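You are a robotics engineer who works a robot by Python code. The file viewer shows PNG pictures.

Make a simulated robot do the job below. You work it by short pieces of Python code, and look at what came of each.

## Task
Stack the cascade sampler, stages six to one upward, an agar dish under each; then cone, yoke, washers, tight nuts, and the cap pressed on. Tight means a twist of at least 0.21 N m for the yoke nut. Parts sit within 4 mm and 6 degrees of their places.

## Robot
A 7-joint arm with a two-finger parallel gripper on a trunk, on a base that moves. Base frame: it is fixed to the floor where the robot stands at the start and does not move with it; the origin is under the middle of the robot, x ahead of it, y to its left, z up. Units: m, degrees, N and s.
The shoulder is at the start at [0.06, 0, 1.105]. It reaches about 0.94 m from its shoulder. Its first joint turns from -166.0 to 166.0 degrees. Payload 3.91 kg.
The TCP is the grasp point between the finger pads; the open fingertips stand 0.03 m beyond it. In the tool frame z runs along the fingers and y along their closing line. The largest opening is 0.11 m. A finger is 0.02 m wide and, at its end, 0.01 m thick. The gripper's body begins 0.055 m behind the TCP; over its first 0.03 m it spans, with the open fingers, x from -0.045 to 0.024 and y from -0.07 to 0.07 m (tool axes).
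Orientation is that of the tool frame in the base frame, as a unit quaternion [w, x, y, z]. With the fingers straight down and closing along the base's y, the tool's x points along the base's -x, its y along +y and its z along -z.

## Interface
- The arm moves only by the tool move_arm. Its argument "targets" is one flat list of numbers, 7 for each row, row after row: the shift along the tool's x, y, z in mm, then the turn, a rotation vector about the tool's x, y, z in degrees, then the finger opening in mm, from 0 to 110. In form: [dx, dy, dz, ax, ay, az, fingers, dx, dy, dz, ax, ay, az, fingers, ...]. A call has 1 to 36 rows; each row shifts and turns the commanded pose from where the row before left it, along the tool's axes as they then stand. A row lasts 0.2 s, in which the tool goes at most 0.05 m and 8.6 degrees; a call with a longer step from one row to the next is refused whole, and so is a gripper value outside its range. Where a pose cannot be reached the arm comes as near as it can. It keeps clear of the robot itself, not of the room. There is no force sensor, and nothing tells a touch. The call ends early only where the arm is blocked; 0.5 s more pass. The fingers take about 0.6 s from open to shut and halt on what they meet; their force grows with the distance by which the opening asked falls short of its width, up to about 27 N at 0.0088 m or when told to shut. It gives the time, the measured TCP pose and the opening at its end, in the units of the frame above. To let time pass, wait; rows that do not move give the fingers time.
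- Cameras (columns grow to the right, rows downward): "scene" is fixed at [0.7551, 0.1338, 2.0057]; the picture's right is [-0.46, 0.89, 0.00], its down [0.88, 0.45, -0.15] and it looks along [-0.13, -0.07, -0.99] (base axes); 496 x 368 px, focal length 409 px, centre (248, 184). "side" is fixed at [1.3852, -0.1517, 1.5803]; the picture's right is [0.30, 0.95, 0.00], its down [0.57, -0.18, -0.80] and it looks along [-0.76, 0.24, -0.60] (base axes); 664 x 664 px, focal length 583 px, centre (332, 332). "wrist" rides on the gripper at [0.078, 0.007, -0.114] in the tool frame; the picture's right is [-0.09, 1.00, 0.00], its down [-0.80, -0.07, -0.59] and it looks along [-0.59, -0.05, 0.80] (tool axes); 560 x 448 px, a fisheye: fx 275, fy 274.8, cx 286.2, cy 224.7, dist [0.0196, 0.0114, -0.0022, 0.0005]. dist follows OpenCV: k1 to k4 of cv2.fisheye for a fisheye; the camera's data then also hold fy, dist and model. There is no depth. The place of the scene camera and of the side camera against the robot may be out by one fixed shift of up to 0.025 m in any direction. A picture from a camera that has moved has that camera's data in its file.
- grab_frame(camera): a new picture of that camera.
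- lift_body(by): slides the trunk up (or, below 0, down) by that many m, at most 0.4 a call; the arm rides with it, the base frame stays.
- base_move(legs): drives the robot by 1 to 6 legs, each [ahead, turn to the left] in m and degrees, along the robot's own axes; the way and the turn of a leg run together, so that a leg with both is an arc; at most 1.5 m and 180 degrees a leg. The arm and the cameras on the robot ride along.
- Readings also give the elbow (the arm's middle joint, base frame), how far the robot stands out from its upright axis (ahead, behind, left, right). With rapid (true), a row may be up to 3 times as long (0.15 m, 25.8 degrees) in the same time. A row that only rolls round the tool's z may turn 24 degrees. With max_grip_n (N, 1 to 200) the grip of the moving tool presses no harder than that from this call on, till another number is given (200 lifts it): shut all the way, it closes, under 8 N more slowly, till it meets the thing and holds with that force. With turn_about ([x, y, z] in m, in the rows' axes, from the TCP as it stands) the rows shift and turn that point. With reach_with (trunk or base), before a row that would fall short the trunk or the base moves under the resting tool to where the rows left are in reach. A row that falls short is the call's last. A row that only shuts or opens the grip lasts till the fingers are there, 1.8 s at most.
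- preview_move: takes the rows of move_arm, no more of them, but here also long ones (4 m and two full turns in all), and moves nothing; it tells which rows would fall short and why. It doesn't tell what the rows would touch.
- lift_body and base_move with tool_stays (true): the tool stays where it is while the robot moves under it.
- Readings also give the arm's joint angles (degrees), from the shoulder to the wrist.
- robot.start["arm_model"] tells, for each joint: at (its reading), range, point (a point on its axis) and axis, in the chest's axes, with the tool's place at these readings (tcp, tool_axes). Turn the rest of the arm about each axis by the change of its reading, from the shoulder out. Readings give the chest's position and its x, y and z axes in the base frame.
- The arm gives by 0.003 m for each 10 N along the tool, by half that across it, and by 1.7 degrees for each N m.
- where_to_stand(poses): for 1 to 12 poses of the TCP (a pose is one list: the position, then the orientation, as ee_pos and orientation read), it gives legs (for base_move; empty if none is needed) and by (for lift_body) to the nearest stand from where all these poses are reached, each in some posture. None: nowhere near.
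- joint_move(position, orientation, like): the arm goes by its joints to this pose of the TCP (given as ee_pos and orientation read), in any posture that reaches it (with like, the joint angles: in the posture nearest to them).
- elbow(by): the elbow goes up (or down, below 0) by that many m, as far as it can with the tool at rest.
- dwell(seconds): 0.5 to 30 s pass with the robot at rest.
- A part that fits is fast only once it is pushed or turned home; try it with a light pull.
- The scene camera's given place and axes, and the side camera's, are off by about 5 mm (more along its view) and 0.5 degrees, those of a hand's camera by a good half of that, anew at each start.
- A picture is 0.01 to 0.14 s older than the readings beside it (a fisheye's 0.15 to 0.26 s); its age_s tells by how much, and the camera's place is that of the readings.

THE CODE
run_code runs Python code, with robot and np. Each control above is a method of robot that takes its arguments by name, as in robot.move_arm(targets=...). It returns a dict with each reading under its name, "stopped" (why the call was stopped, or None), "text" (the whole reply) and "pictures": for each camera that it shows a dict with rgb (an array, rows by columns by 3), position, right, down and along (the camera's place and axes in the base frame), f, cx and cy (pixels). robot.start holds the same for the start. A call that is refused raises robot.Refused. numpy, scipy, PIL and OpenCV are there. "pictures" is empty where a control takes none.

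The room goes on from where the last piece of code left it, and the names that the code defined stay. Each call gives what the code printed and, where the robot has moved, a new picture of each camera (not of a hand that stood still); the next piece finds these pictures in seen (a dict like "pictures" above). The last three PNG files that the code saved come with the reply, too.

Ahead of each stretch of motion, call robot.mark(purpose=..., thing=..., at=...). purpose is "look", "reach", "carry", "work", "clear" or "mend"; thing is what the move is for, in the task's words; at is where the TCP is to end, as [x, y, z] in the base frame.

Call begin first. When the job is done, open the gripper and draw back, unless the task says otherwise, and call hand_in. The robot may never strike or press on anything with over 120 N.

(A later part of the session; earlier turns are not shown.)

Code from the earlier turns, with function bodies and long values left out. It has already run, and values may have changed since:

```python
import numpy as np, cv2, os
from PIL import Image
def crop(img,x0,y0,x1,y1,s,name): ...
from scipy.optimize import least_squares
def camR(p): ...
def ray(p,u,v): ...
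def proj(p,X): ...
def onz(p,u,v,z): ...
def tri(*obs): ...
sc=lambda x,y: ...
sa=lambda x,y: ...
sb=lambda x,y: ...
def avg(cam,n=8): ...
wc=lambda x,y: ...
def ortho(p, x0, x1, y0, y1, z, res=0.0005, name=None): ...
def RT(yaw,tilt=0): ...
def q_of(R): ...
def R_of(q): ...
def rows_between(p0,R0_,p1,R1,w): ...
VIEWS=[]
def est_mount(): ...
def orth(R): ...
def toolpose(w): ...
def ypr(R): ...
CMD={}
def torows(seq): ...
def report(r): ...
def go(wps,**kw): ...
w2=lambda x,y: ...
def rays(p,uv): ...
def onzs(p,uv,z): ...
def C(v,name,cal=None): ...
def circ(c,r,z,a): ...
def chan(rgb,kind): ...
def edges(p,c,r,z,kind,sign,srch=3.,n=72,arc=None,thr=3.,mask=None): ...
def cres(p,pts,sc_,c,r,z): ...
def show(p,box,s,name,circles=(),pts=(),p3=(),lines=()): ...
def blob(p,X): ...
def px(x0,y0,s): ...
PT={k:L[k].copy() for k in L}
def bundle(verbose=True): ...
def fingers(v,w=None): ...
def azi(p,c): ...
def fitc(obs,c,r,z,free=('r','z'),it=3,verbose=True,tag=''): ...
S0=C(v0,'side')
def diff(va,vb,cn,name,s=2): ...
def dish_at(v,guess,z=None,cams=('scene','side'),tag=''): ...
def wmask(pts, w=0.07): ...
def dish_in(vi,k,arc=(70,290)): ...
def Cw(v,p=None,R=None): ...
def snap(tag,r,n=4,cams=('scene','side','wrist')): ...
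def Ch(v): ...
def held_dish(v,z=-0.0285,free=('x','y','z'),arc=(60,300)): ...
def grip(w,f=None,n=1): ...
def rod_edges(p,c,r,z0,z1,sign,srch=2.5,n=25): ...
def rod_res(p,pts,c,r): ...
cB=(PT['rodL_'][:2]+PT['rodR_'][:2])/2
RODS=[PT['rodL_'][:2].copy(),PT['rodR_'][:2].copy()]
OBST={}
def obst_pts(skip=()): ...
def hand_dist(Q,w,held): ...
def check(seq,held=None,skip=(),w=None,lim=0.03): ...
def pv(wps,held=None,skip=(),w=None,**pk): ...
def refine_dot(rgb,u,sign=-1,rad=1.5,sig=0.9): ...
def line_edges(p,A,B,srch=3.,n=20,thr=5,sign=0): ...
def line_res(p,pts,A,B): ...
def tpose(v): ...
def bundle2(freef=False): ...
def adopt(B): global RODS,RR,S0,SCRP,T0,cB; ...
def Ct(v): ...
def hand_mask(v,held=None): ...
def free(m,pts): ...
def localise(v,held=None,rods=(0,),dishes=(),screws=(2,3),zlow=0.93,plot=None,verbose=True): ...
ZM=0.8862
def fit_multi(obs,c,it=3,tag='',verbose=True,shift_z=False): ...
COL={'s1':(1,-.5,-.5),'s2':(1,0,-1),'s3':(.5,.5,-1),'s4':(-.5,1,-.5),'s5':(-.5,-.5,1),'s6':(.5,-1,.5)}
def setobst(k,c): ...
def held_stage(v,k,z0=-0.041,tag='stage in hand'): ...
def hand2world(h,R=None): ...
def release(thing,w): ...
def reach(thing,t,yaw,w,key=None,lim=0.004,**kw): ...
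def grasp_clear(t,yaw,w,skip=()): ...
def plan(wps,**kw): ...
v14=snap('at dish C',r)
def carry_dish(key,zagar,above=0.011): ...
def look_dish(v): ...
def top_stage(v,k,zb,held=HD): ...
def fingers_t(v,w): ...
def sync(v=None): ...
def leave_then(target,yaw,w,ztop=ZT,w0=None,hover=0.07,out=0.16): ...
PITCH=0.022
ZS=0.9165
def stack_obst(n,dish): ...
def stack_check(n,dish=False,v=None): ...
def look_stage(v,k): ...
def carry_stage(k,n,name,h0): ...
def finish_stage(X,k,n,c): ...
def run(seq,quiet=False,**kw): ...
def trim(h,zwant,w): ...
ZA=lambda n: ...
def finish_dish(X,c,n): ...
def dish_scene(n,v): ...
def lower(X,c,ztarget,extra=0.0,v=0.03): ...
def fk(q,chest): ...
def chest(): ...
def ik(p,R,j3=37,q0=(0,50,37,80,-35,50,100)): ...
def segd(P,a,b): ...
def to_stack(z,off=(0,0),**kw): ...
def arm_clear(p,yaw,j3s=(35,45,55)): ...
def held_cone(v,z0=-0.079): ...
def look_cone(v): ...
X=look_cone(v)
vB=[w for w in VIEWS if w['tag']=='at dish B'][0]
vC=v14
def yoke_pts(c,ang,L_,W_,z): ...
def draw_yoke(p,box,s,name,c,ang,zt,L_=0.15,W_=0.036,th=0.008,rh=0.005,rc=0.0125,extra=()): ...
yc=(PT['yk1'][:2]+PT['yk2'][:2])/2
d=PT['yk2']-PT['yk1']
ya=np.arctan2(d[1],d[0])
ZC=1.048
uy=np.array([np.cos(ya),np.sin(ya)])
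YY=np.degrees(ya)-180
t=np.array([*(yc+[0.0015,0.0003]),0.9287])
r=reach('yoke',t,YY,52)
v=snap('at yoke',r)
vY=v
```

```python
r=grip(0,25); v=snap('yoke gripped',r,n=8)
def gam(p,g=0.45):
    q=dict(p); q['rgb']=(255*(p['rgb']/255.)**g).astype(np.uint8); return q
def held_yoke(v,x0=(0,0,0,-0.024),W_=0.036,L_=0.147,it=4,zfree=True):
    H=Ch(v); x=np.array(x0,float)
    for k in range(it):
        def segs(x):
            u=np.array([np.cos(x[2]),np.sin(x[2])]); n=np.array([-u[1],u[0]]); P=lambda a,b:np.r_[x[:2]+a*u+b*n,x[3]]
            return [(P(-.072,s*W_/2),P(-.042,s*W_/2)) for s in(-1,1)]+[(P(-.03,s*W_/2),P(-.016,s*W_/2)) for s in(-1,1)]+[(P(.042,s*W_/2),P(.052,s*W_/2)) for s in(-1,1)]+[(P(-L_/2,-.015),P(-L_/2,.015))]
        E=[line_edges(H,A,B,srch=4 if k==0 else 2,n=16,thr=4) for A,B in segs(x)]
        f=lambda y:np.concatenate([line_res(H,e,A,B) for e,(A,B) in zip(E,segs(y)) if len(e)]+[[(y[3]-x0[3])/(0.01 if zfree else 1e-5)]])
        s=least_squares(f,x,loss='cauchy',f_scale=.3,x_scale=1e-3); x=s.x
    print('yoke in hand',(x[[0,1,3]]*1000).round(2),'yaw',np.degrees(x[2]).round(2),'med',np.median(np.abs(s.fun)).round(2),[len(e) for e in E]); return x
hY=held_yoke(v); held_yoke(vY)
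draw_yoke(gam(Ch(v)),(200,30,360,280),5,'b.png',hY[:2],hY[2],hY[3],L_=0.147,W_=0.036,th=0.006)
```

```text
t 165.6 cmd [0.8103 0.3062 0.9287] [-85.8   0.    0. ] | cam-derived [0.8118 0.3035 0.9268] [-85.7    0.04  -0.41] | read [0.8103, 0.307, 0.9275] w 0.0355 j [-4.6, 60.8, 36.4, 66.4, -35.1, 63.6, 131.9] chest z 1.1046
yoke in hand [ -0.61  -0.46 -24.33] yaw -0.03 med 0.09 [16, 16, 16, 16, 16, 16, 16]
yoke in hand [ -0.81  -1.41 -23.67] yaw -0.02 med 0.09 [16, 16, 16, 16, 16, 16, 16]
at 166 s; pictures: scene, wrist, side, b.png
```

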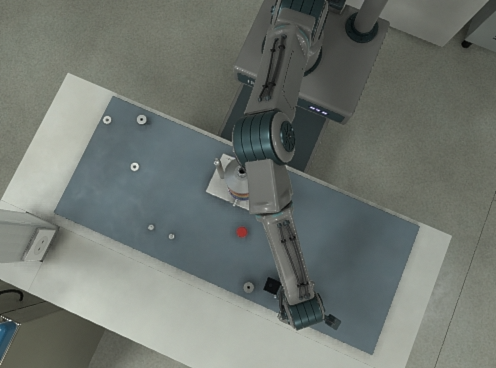

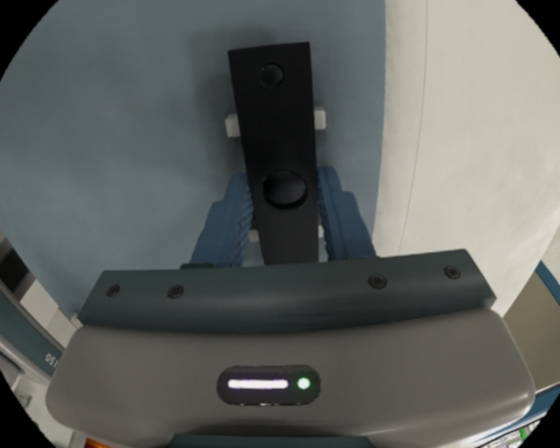

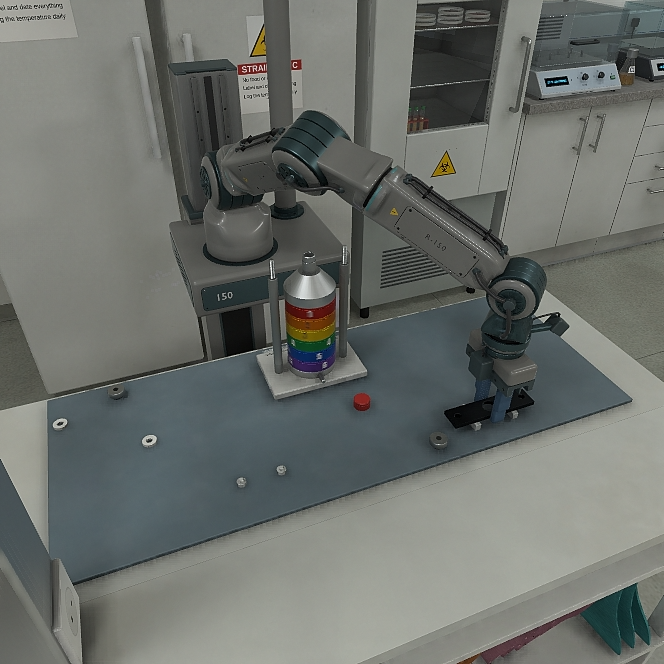

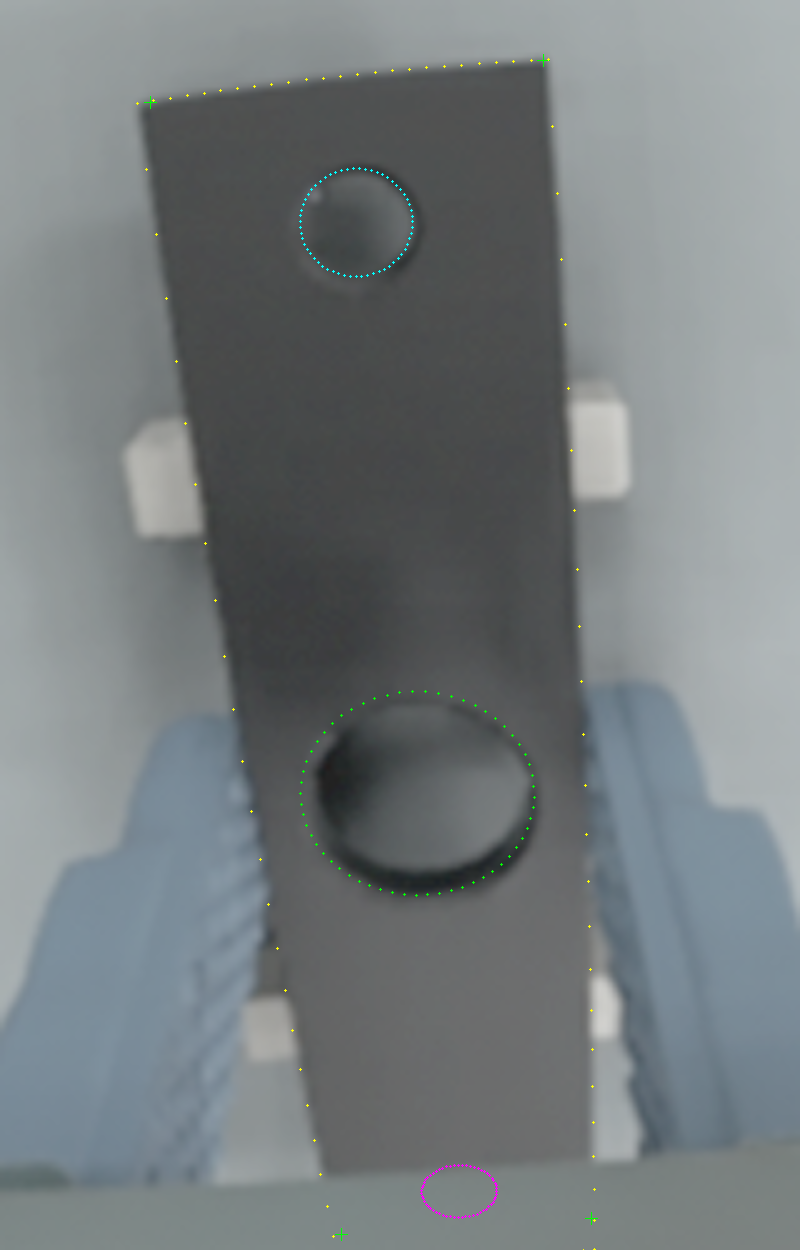

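```python
OBST.pop('yoke')
dR=RODS[0]-RODS[1]; AZ=np.degrees(np.arctan2(dR[1],dR[0])); YY=AZ-180; print(AZ)
HYB=((-0.074,-0.018,0.024),(0.074,0.018,0.0305))
off=-hand2world([-0.0003,hY[1],0],RT(YY))[:2]+[0.0008,0.0003]
wp=to_stack(1.1585,off,yaw=YY,ztop=1.205,out=0.19)
seq=plan(wp); check(seq,HYB,w=36)
robot.mark(purpose='carry',thing='yoke',at=[float(cB[0]),float(cB[1]),1.123])
r=run(seq); v=snap('yoke above studs',r,n=8)
hY2=held_yoke(v,hY)
show(gam(Ch(v),0.6),(200,30,360,280),5,'b.png');
crop(v['side']['rgb'],250,190,370,310,10,'a.png')
```

```text
94.4040421208406
clearances mm: [(('rods', 'held'), np.float64(4.0), [0.618, 0.061, 1.158]), (('stack', 'held'), np.float64(7.8), [0.618, 0.061, 1.158]), (('stack', 'fing'), np.float64(10.4), [0.618, 0.061, 1.158]), (('nutB', 'held'), np.float64(24.2), [0.81, 0.306, 0.933])]
t 169.1 cmd [0.6181 0.0613 1.1585] [-85.6   0.    0. ] | cam-derived [0.6178 0.06   1.1583] [-85.66  -0.07  -0.41] | read [0.6179, 0.0618, 1.1583] w 0.0355 j [39.5, 4.5, 45.1, 112.6, -3.5, 64.6, 97.0] chest z 1.1048
yoke in hand [ -0.56  -0.49 -24.78] yaw 0.01 med 0.1 [16, 16, 16, 16, 16, 16, 16]
at 169 s; pictures: scene, wrist, side, b.png, a.png
```

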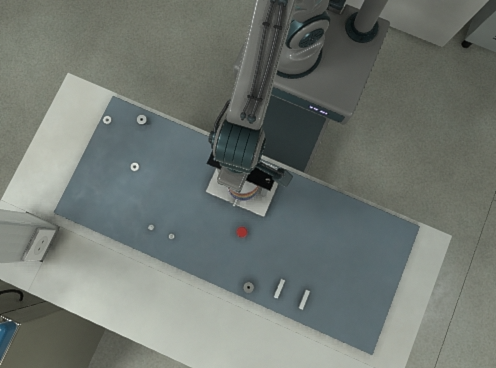

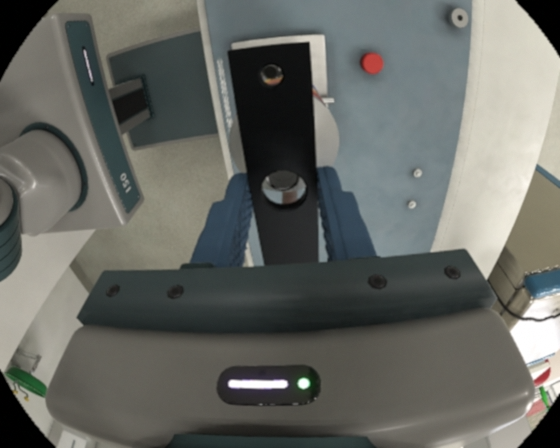

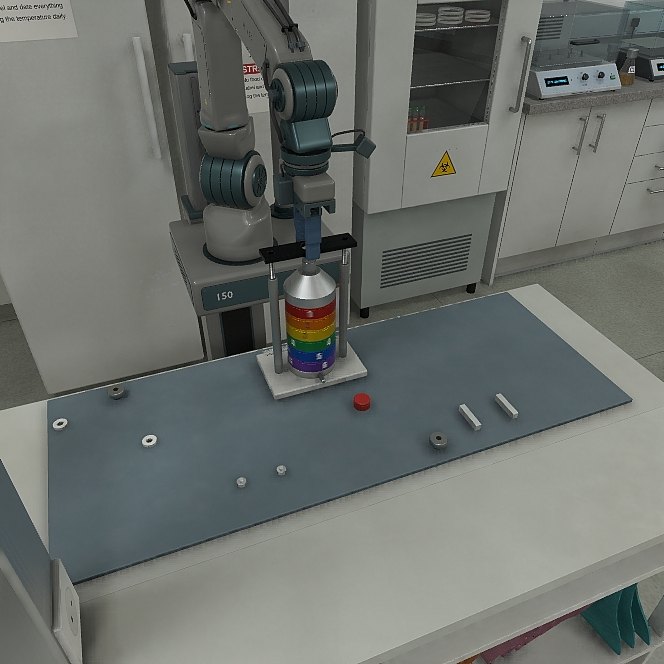

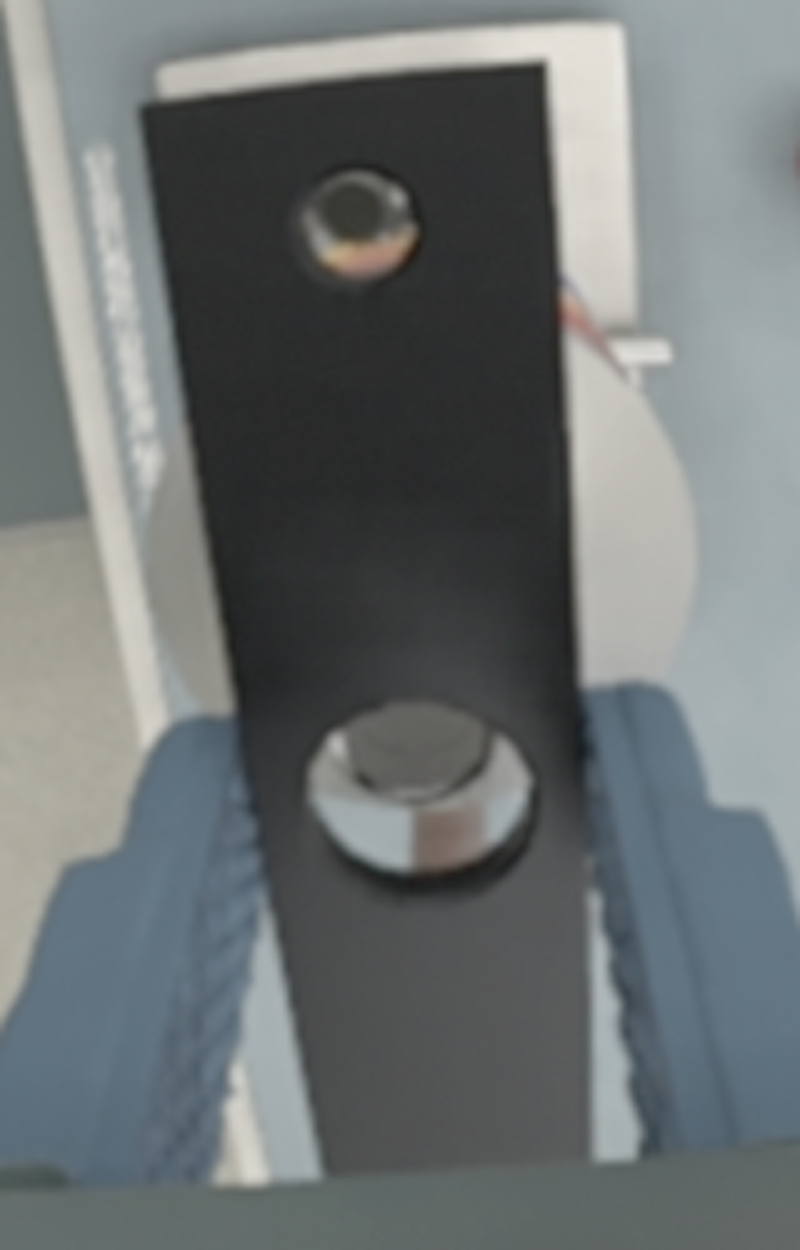

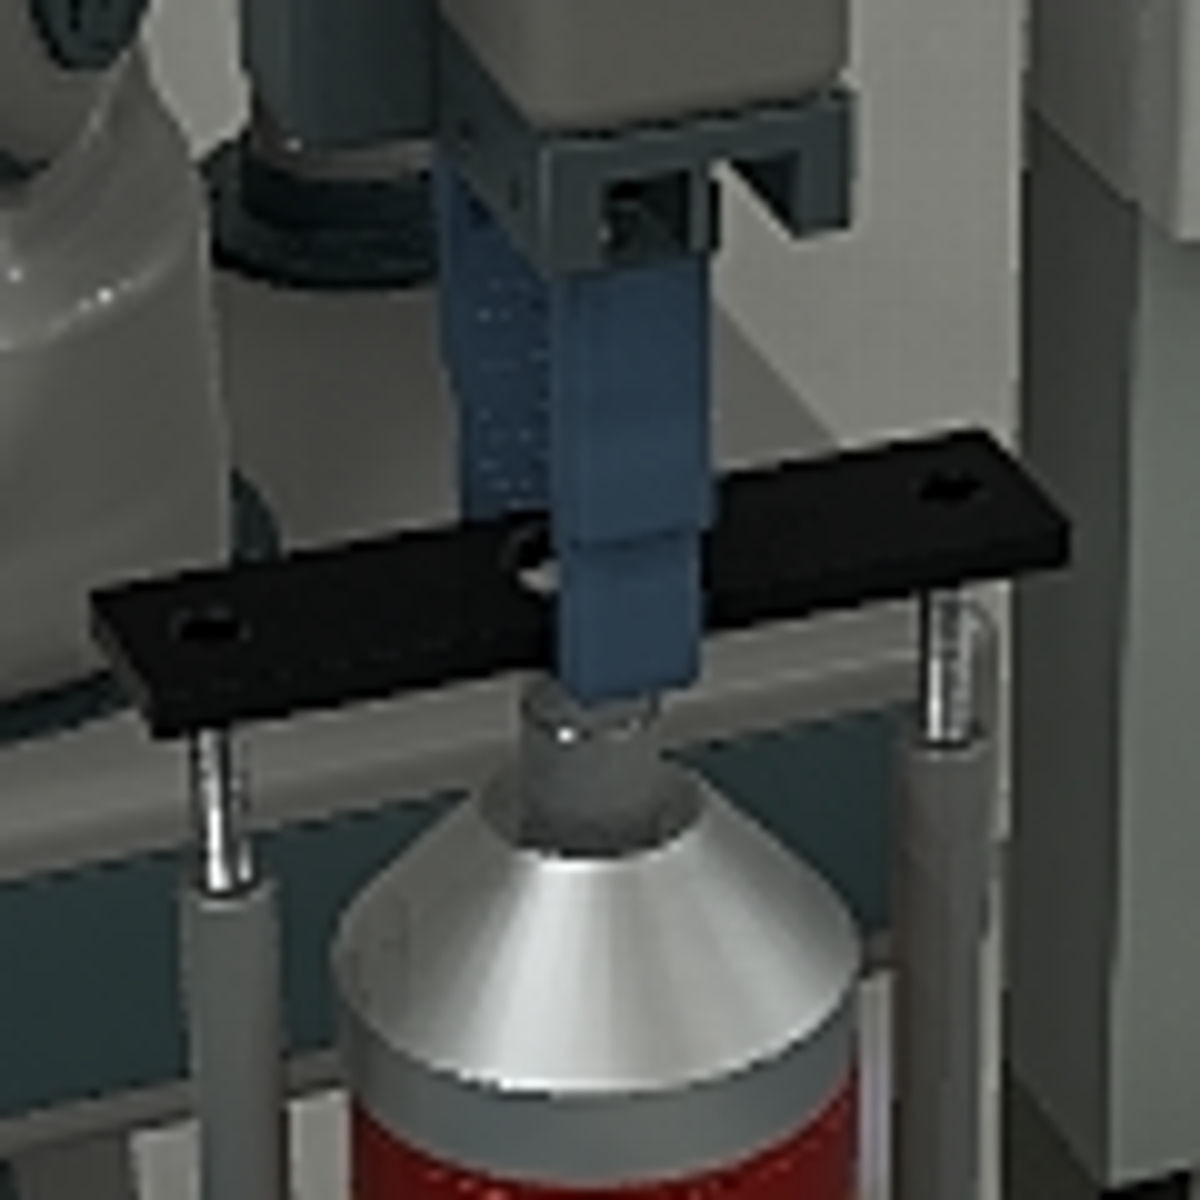

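```python
def yoke_align(v,ztcp,plot=True):
    H=Ch(v); zt=-0.0245
    hole=fitc([(H,'lum',-1,3,None)],(-0.0602,-0.0005),0.0049,zt-0.003,free=('x','y','r'),tag='near hole')[0]
    zs=1.1238-ztcp
    stud=fitc([(H,'lum',1,3,None)],(-0.061,-0.0008),0.0029,zs,free=('x','y','r'),it=4,tag='stud top')[0]
    bore=fitc([(H,'lum',1,3,(100,260))],(0,-0.0005),0.0077,1.1203-ztcp,free=('x','y'),it=4,tag='cone bore')[0]
    mid=fitc([(H,'lum',-1,3,(-80,80))],(0,-0.0005),0.012,zt,free=('x','y','r'),it=4,tag='mid hole near edge')[0]
    if plot:
        show(H,(252,56,292,96),24,'a.png',circles=[(hole,hole[2],hole[3]),(stud,stud[2],zs),(stud,0.004,zs-0.001)])
        show(H,(255,160,315,215),17,'b.png',circles=[(mid,mid[2],zt),(bore,0.0077,bore[3]),(bore,0.0097,bore[3])],lines=[((0.06,-0.0005+s*0.0071,-0.07),(0.06,-0.0005+s*0.0071,-0.12)) for s in(-1,1)])
    return hole,stud,bore,mid
hole,stud,bore,mid=yoke_align(v,1.159)
print('stud-hole',((stud[:2]-hole[:2])*1000).round(2),'bore-mid',((bore[:2]-mid[:2])*1000).round(2))
# side view: where the yoke is
S=C(v,'side'); tp=v['cp'].copy(); tR=toolpose(v['wrist'])[1]
sp_=px(250,190,10)
hl=np.array(sp_(949,486)); hr=np.array(sp_(211,627))
for z in(1.133,1.134,1.135): print(z,((onz(S,*hl,z)[:2]-RODS[0])*1000).round(1),((onz(S,*hr,z)[:2]-RODS[1])*1000).round(1))
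draw_yoke(gam(S,0.6),(250,220,370,290),11,'c.png',cB,np.radians(AZ),1.134,L_=0.147,W_=0.036,th=0.006)
```

```text
near hole [-0.0603 -0.0003  0.0048 -0.0275] n 72 med 0.29 sd mm [0.04 0.05 0.03]
stud top [-0.0604 -0.0013  0.0031 -0.0352] n 69 med 0.11 sd mm [0.04 0.05 0.03]
cone bore [ 0.0011 -0.0014  0.0077 -0.0387] n 40 med 0.33 sd mm [0.08 0.11]
mid hole near edge [ 0.0005 -0.0005  0.0122 -0.0245] n 40 med 0.11 sd mm [0.15 0.05 0.11]
stud-hole [-0.12 -0.91] bore-mid [ 0.62 -0.88]
1.133 [-6.   2.5] [-5.4  1.4]
1.134 [-4.2  1.9] [-3.7  1. ]
1.135 [-2.4  1.3] [-1.9  0.7]
at 169 s; pictures: a.png, b.png, c.png
```

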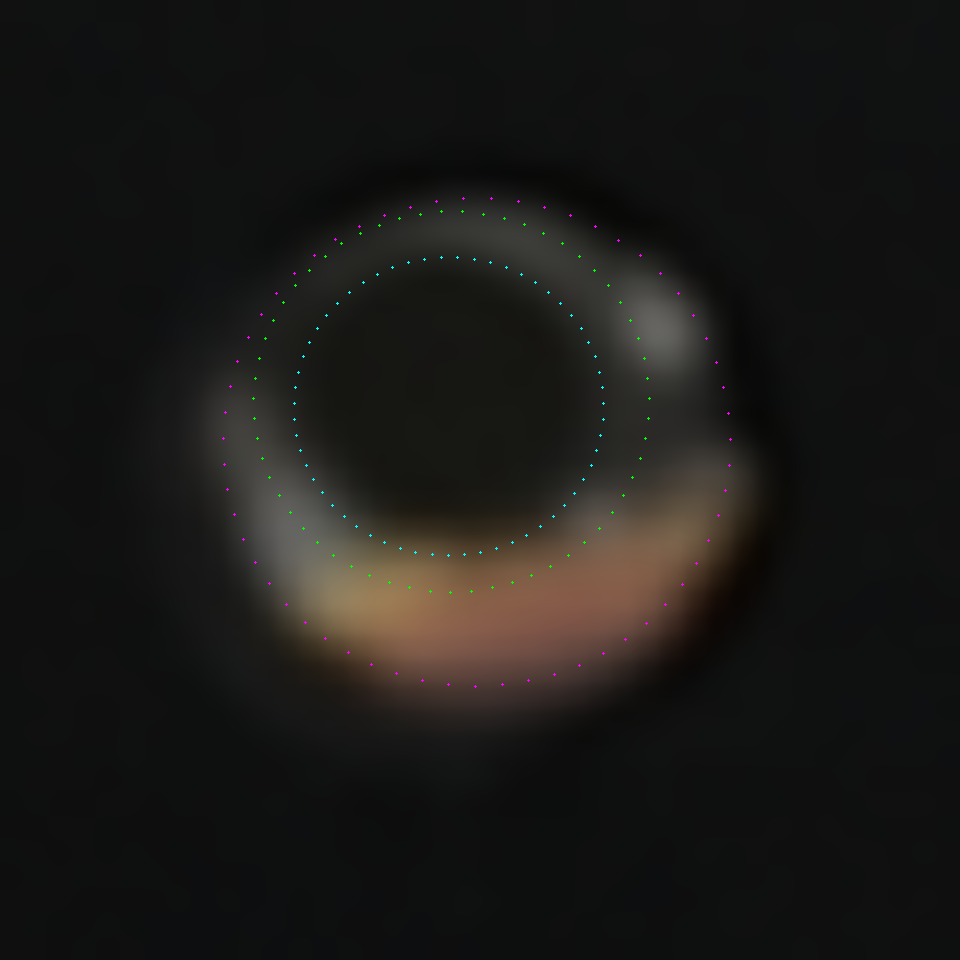

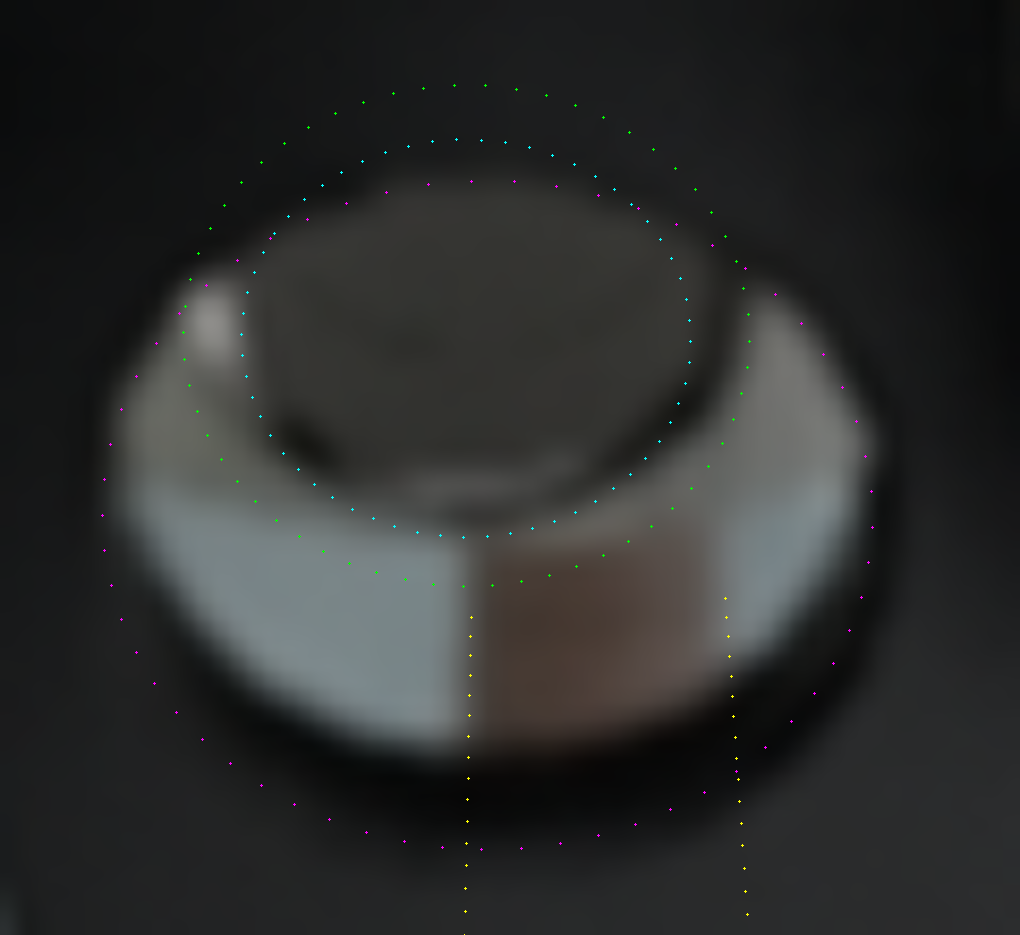

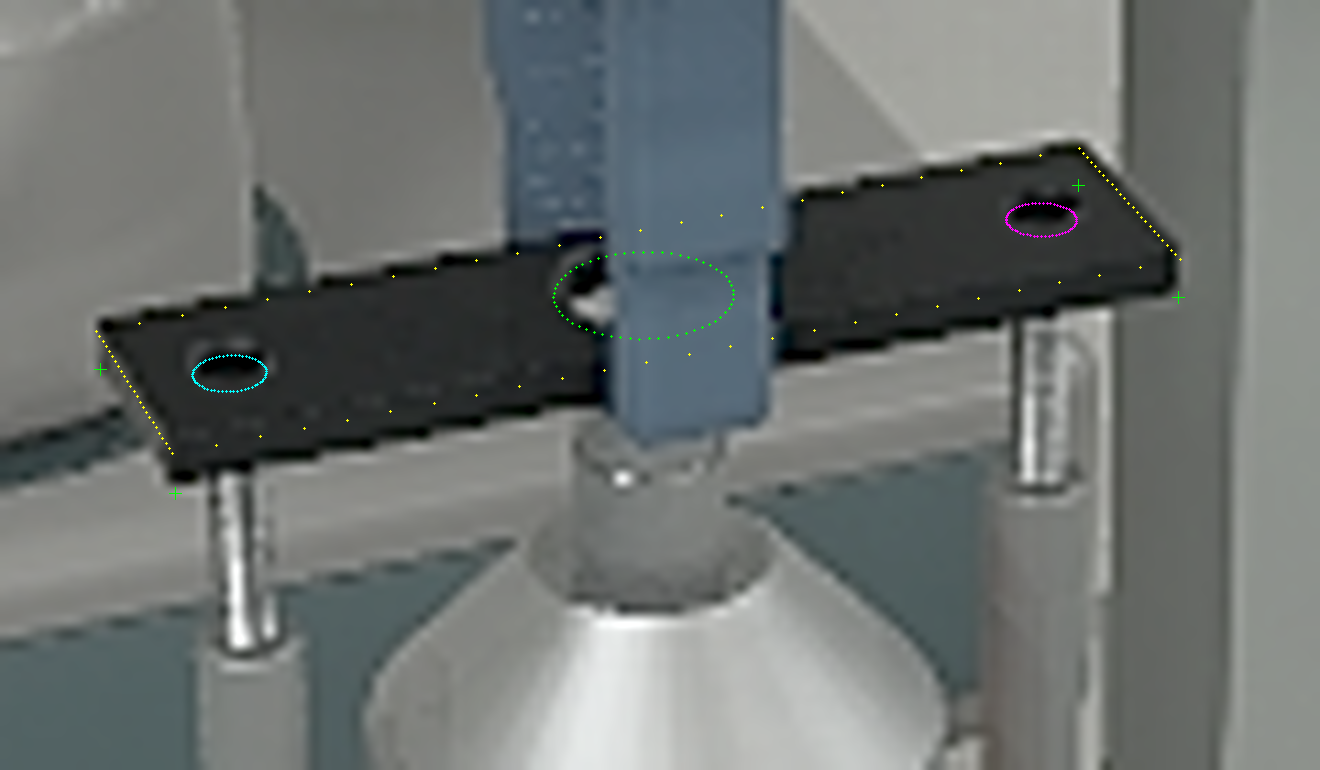

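```python
d=hand2world([0.0001,-0.0008,0],CMD['R']); here=CMD['p'].copy()
r=go([(here+d+[0,0,-0.003],None,None),(here+d+[0,0,-0.0115],None,None)],v=0.015,acc=0.3)
v=snap('yoke started',r,n=6)
hY2=held_yoke(v,hY)
show(gam(Ch(v),0.6),(200,30,360,280),4,'b.png');
draw_yoke(gam(C(v,'side'),0.6),(250,220,370,290),11,'c.png',cB,np.radians(AZ),1.1238,L_=0.147,W_=0.036,th=0.006)
```

```text
t 170.5 cmd [0.6173 0.0612 1.147 ] [-85.6   0.    0. ] | cam-derived [0.6167 0.06   1.1493] [-85.71  -0.06  -0.3 ] | read [0.617, 0.0621, 1.1484] w 0.0355 j [39.2, 5.1, 44.9, 113.9, -4.0, 62.9, 97.5] chest z 1.1048
yoke in hand [ -0.56  -0.49 -24.78] yaw 0.02 med 0.09 [16, 16, 16, 16, 16, 16, 16]
at 171 s; pictures: scene, wrist, side, b.png, c.png
```

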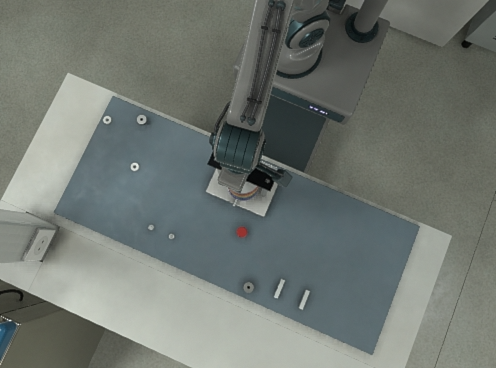

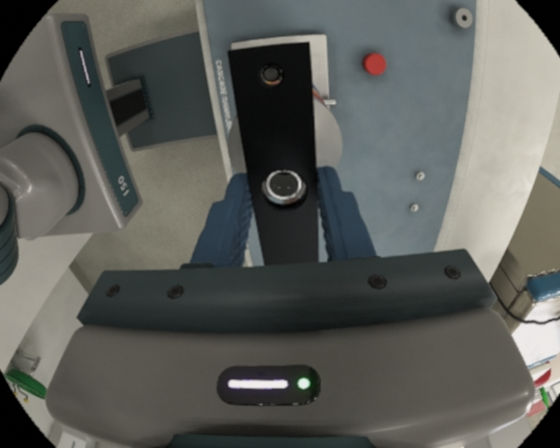

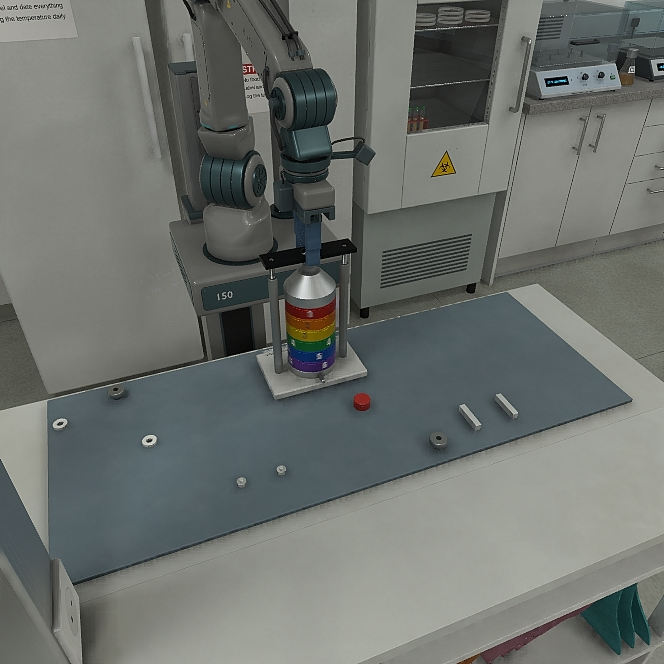

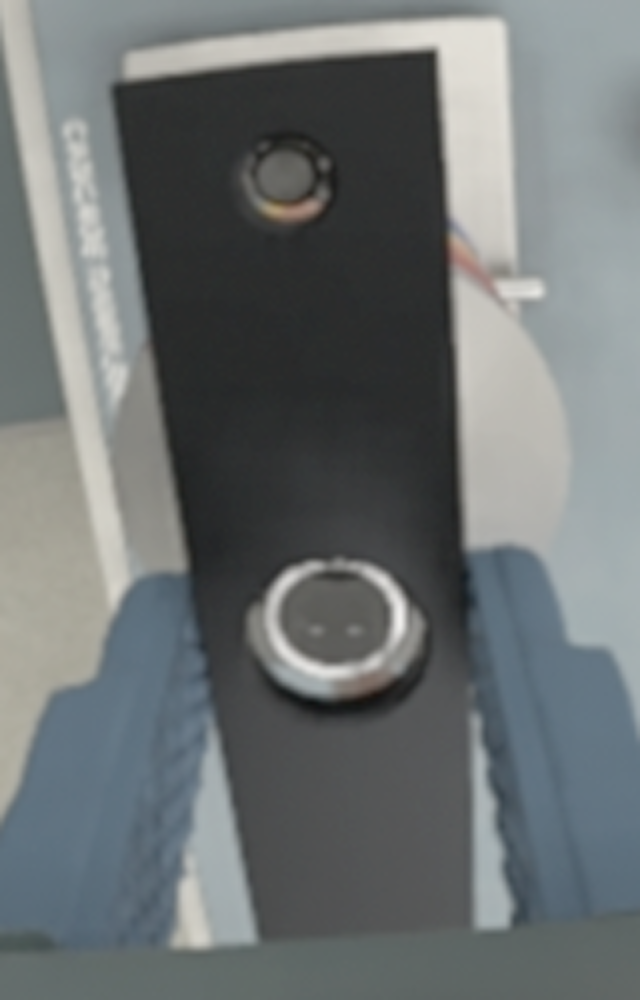

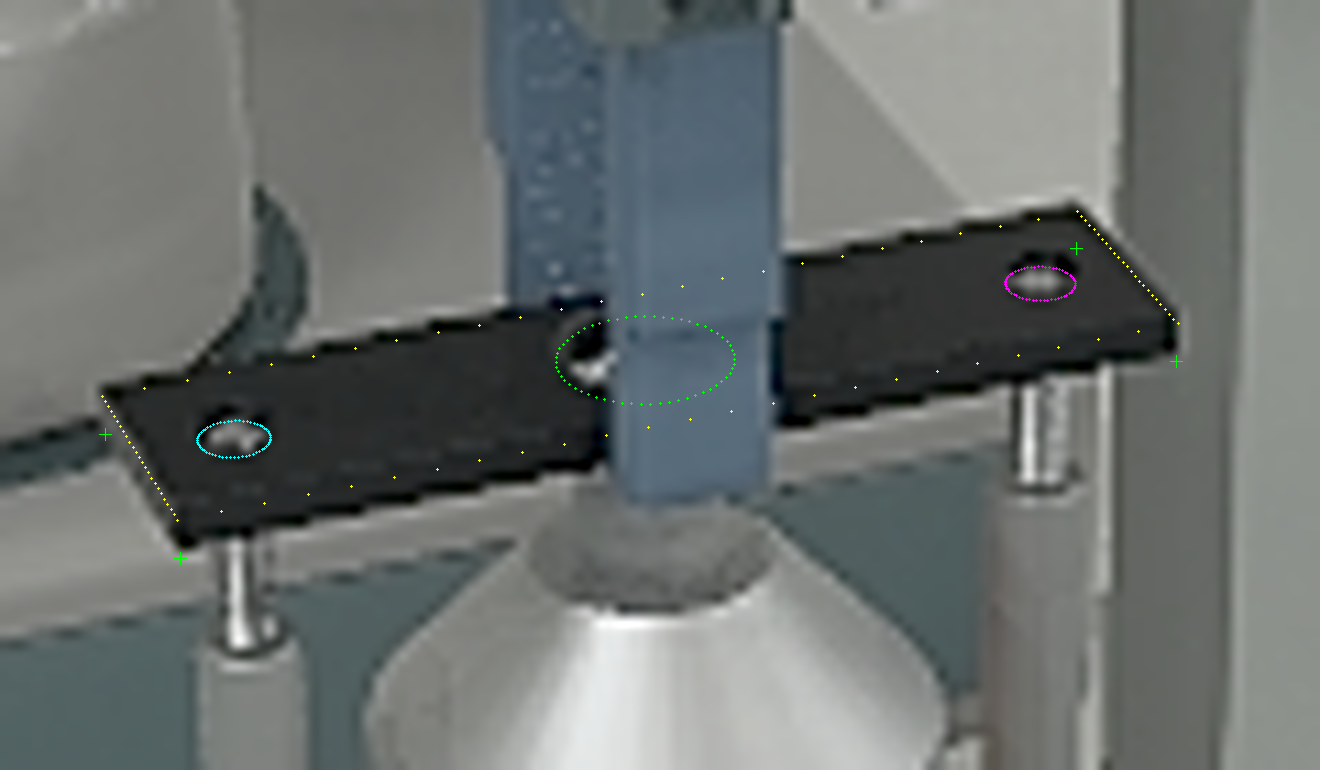

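```python
r=go([(CMD['p']+[0,0,-0.0268],None,None)],v=0.03,acc=0.3)
v=snap('yoke seated',r,n=6)
hY2=held_yoke(v,hY)
show(gam(Ch(v),0.6),(200,30,360,280),4,'b.png');
draw_yoke(gam(C(v,'side'),0.6),(250,230,370,300),11,'c.png',cB,np.radians(AZ),1.0986,L_=0.147,W_=0.036,th=0.006)
```

```text
t 171.9 cmd [0.6173 0.0612 1.1202] [-85.6   0.    0. ] | cam-derived [0.6174 0.0596 1.1258] [-85.73  -0.12   0.06] | read [0.6164, 0.0612, 1.1244] w 0.0355 j [38.2, 6.9, 44.5, 116.5, -5.7, 58.7, 99.1] chest z 1.1046
yoke in hand [ -0.56  -0.48 -24.78] yaw 0.02 med 0.09 [16, 16, 16, 16, 16, 16, 16]
at 172 s; pictures: scene, wrist, side, b.png, c.png
```

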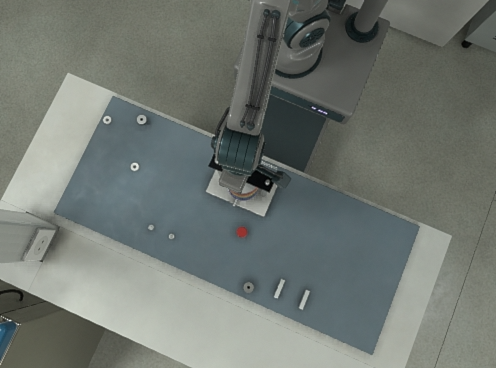

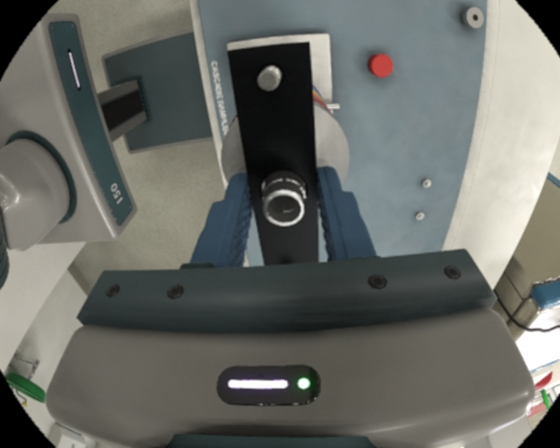

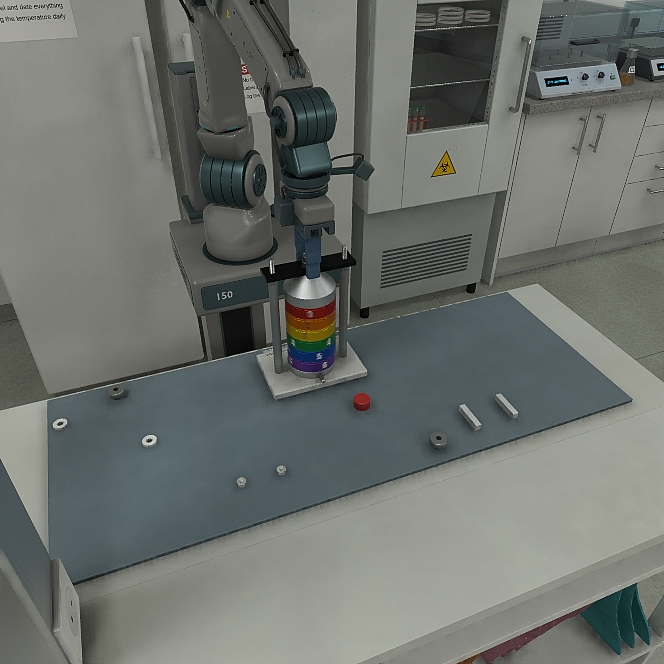

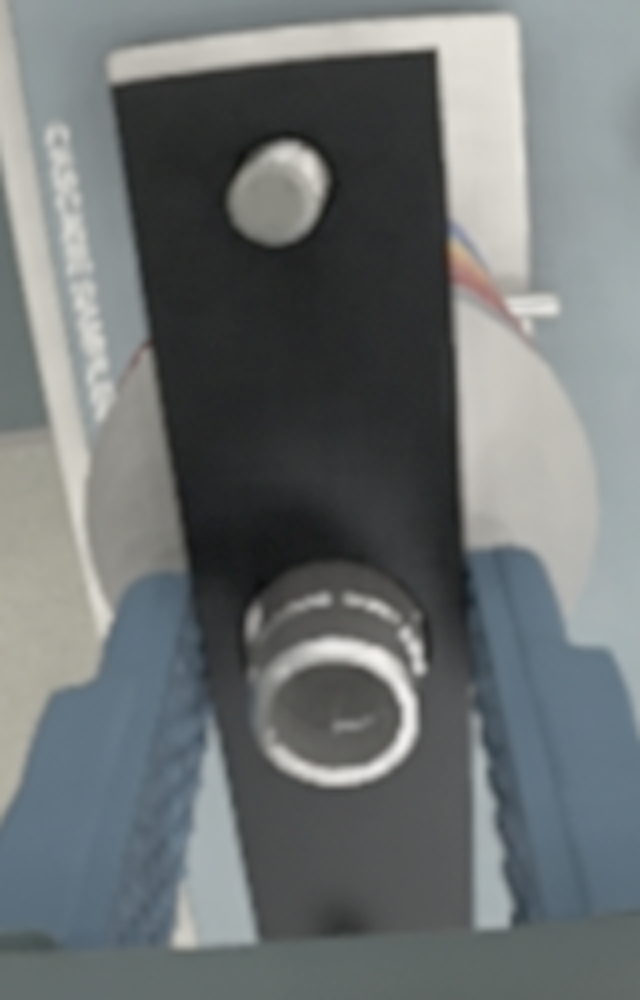

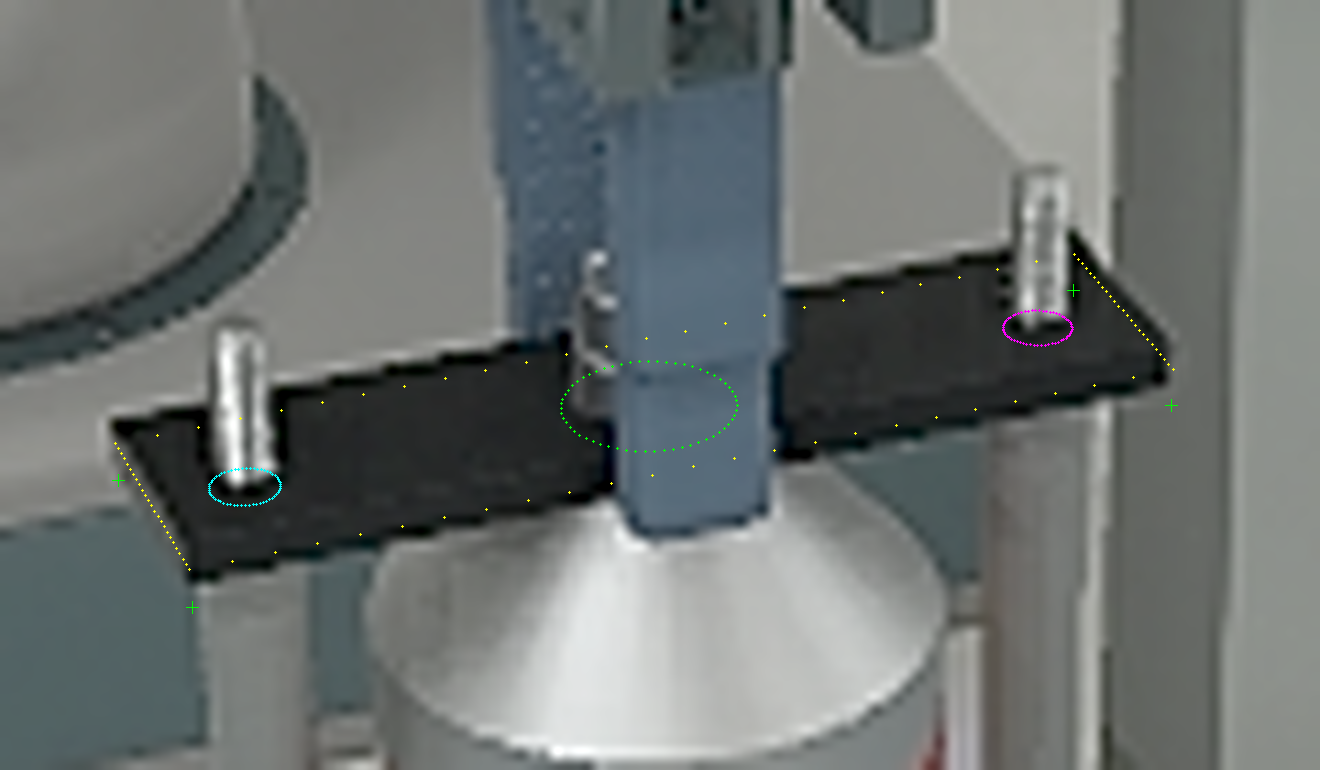

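```python
def yoke_world(v,z0=1.1):
    S=C(v,'side'); u=np.array([np.cos(np.radians(AZ)),np.sin(np.radians(AZ))]); n=np.array([u[1],-u[0]])
    out=[]
    for name,a0,a1,b in[('back R',-.072,-.066,-.018),('back R',-.05,-.025,-.018),('back L',.035,.052,-.018),('front R',-.072,-.02,.018),('front L',.025,.07,.018)]:
        z=z0 if b<0 else z0-0.006
        for _ in range(2):
            A,B=np.r_[cB+a0*u+b*n,z],np.r_[cB+a1*u+b*n,z]; e=line_edges(S,A,B,srch=2.5,n=14,thr=5)
            z=least_squares(lambda y:line_res(S,e,np.r_[A[:2],y],np.r_[B[:2],y]),[z],loss='cauchy',f_scale=.3,x_scale=1e-3).x[0]
        out.append((name,round(z*1000,1)))
    print('yoke edges z (back: top, front: bottom)',out)
yoke_world(v)
robot.mark(purpose='clear',thing='yoke',at=list(map(float,CMD['p']+[0,0,0.004])))
r=run([(CMD['p']+[0,0,0.002],CMD['R'],52.),(CMD['p']+[0,0,0.004],CMD['R'],52.)])
v=snap('yoke released',r,n=6); yoke_world(v)
show(gam(Ch(v),0.6),(200,30,360,280),4,'b.png');
draw_yoke(gam(C(v,'side'),0.6),(250,230,370,300),11,'c.png',cB,np.radians(AZ),1.0986,L_=0.147,W_=0.036,th=0.006)
```

```text
yoke edges z (back: top, front: bottom) [('back R', np.float64(1102.3)), ('back R', np.float64(1102.5)), ('back L', np.float64(1102.2)), ('front R', np.float64(1096.2)), ('front L', np.float64(1095.8))]
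t 172.6 cmd [0.6173 0.0612 1.1242] [-85.6   0.    0. ] | cam-derived [0.6183 0.0605 1.1247] [-85.69   0.03   0.08] | read [0.6175, 0.062, 1.1253] w 0.0518 j [38.2, 6.6, 44.4, 116.5, -5.4, 58.8, 98.9] chest z 1.1043
yoke edges z (back: top, front: bottom) [('back R', np.float64(1099.6)), ('back R', np.float64(1099.6)), ('back L', np.float64(1099.4)), ('front R', np.float64(1092.8)), ('front L', np.float64(1092.8))]
at 173 s; pictures: scene, wrist, side, b.png, c.png
```

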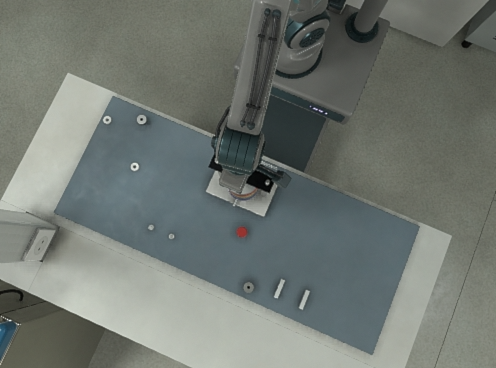

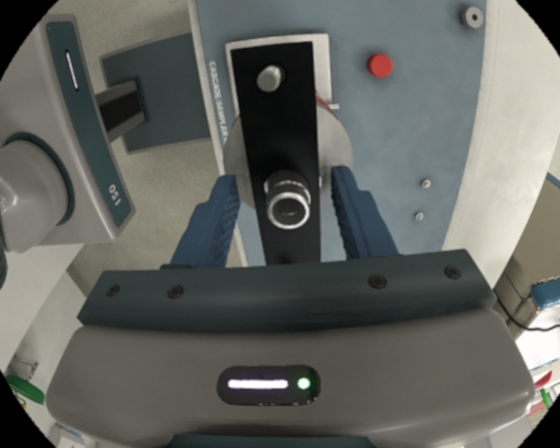

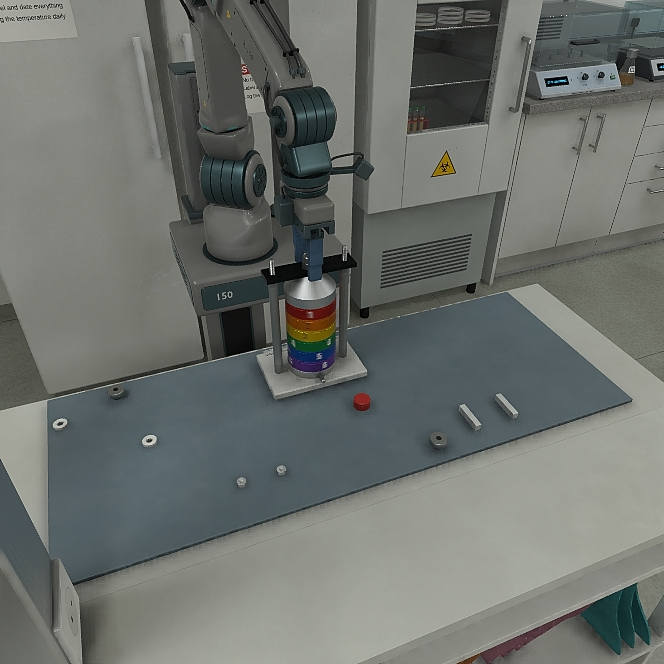

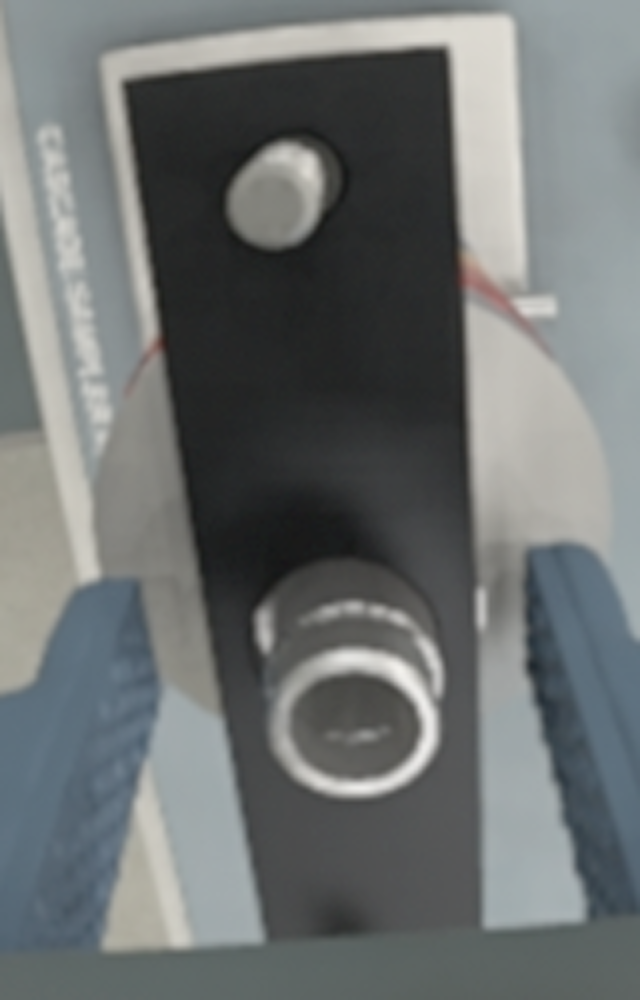

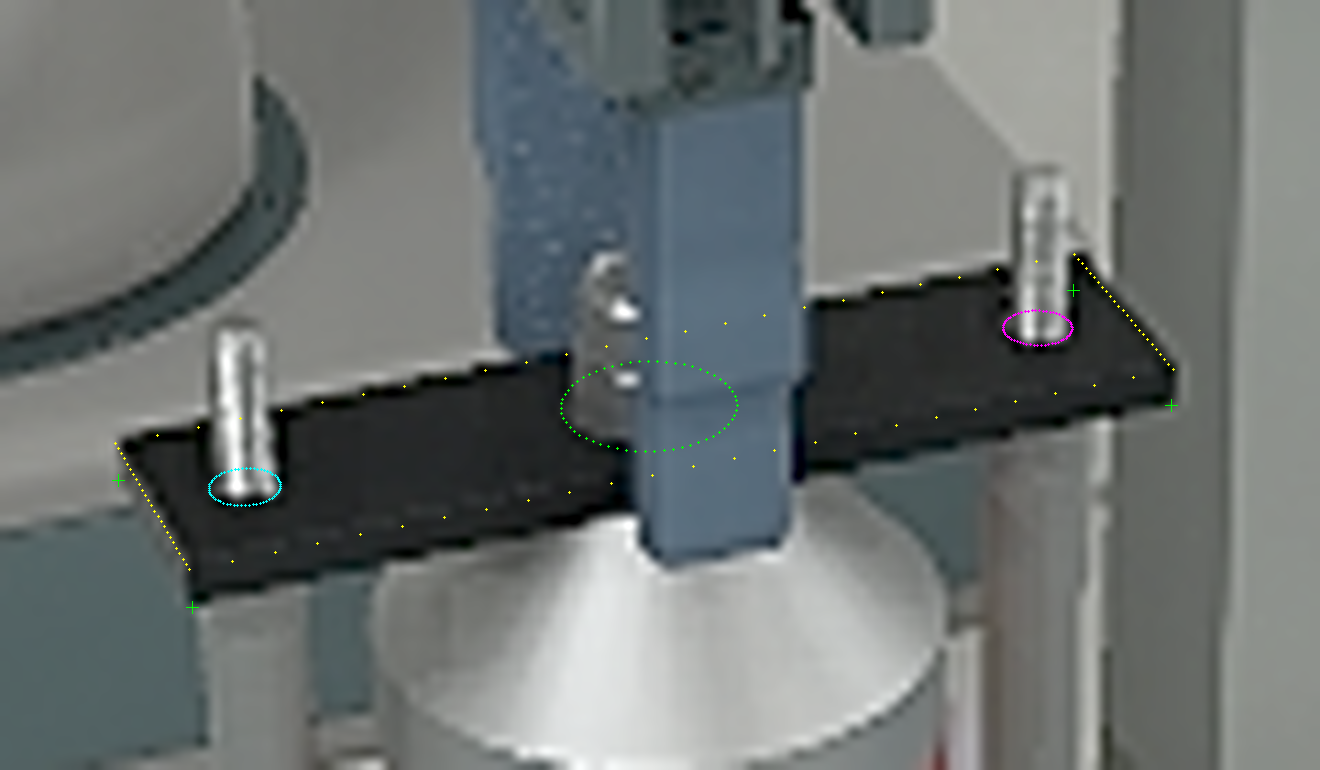

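```python
vR=v
a_=np.hstack([np.array(crop(w['side']['rgb'],275,262,347,388,9,'t.png')) for w in(vY,vR)]); os.remove('t.png')
Image.fromarray(a_).save('a.png')
def stack_profile(v):
    S=C(v,'side'); out=[]
    for i,k in enumerate(('s6','s5','s4','s3','s2','s1')):
        z=ZS+i*PITCH; prev=['base','s6','s5','s4','s3','s2'][i]
        ch=np.array(COL[k])-(np.array(COL[prev]) if prev!='base' else 0)
        x=fitc([(S,tuple(ch),-1,2.5,(-75,75))],cB,0.0422,z,free=('x','y'),verbose=False)[0]; out.append((k,((x[:2]-cB)*1000).round(1).tolist()))
    x=fitc([(S,tuple(-np.array(COL['s1'])),-1,2.5,(-75,75))],cB,0.042,ZC,free=('x','y'),verbose=False)[0]; out.append(('cone foot',((x[:2]-cB)*1000).round(1).tolist()))
    x=fitc([(S,'lum',-1,2.5,(-60,60))],cB,0.0419,ZC+0.0173,free=('x','y'),verbose=False)[0]; out.append(('cone skirt',((x[:2]-cB)*1000).round(1).tolist()))
    print(out)
stack_profile(vY); stack_profile(vR)
```

```text
[('s6', [-0.9, 1.1]), ('s5', [-1.1, 1.3]), ('s4', [-1.8, 0.9]), ('s3', [-1.2, 0.9]), ('s2', [-1.0, 0.8]), ('s1', [-1.3, 1.4]), ('cone foot', [-0.3, -0.0]), ('cone skirt', [-0.3, 0.3])]
[('s6', [-1.0, 1.1]), ('s5', [-1.1, 1.5]), ('s4', [-0.7, 1.0]), ('s3', [0.0, 1.0]), ('s2', [0.5, 1.0]), ('s1', [1.3, 1.1]), ('cone foot', [1.6, -0.1]), ('cone skirt', [1.9, 0.1])]
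at 173 s; pictures: a.png
```

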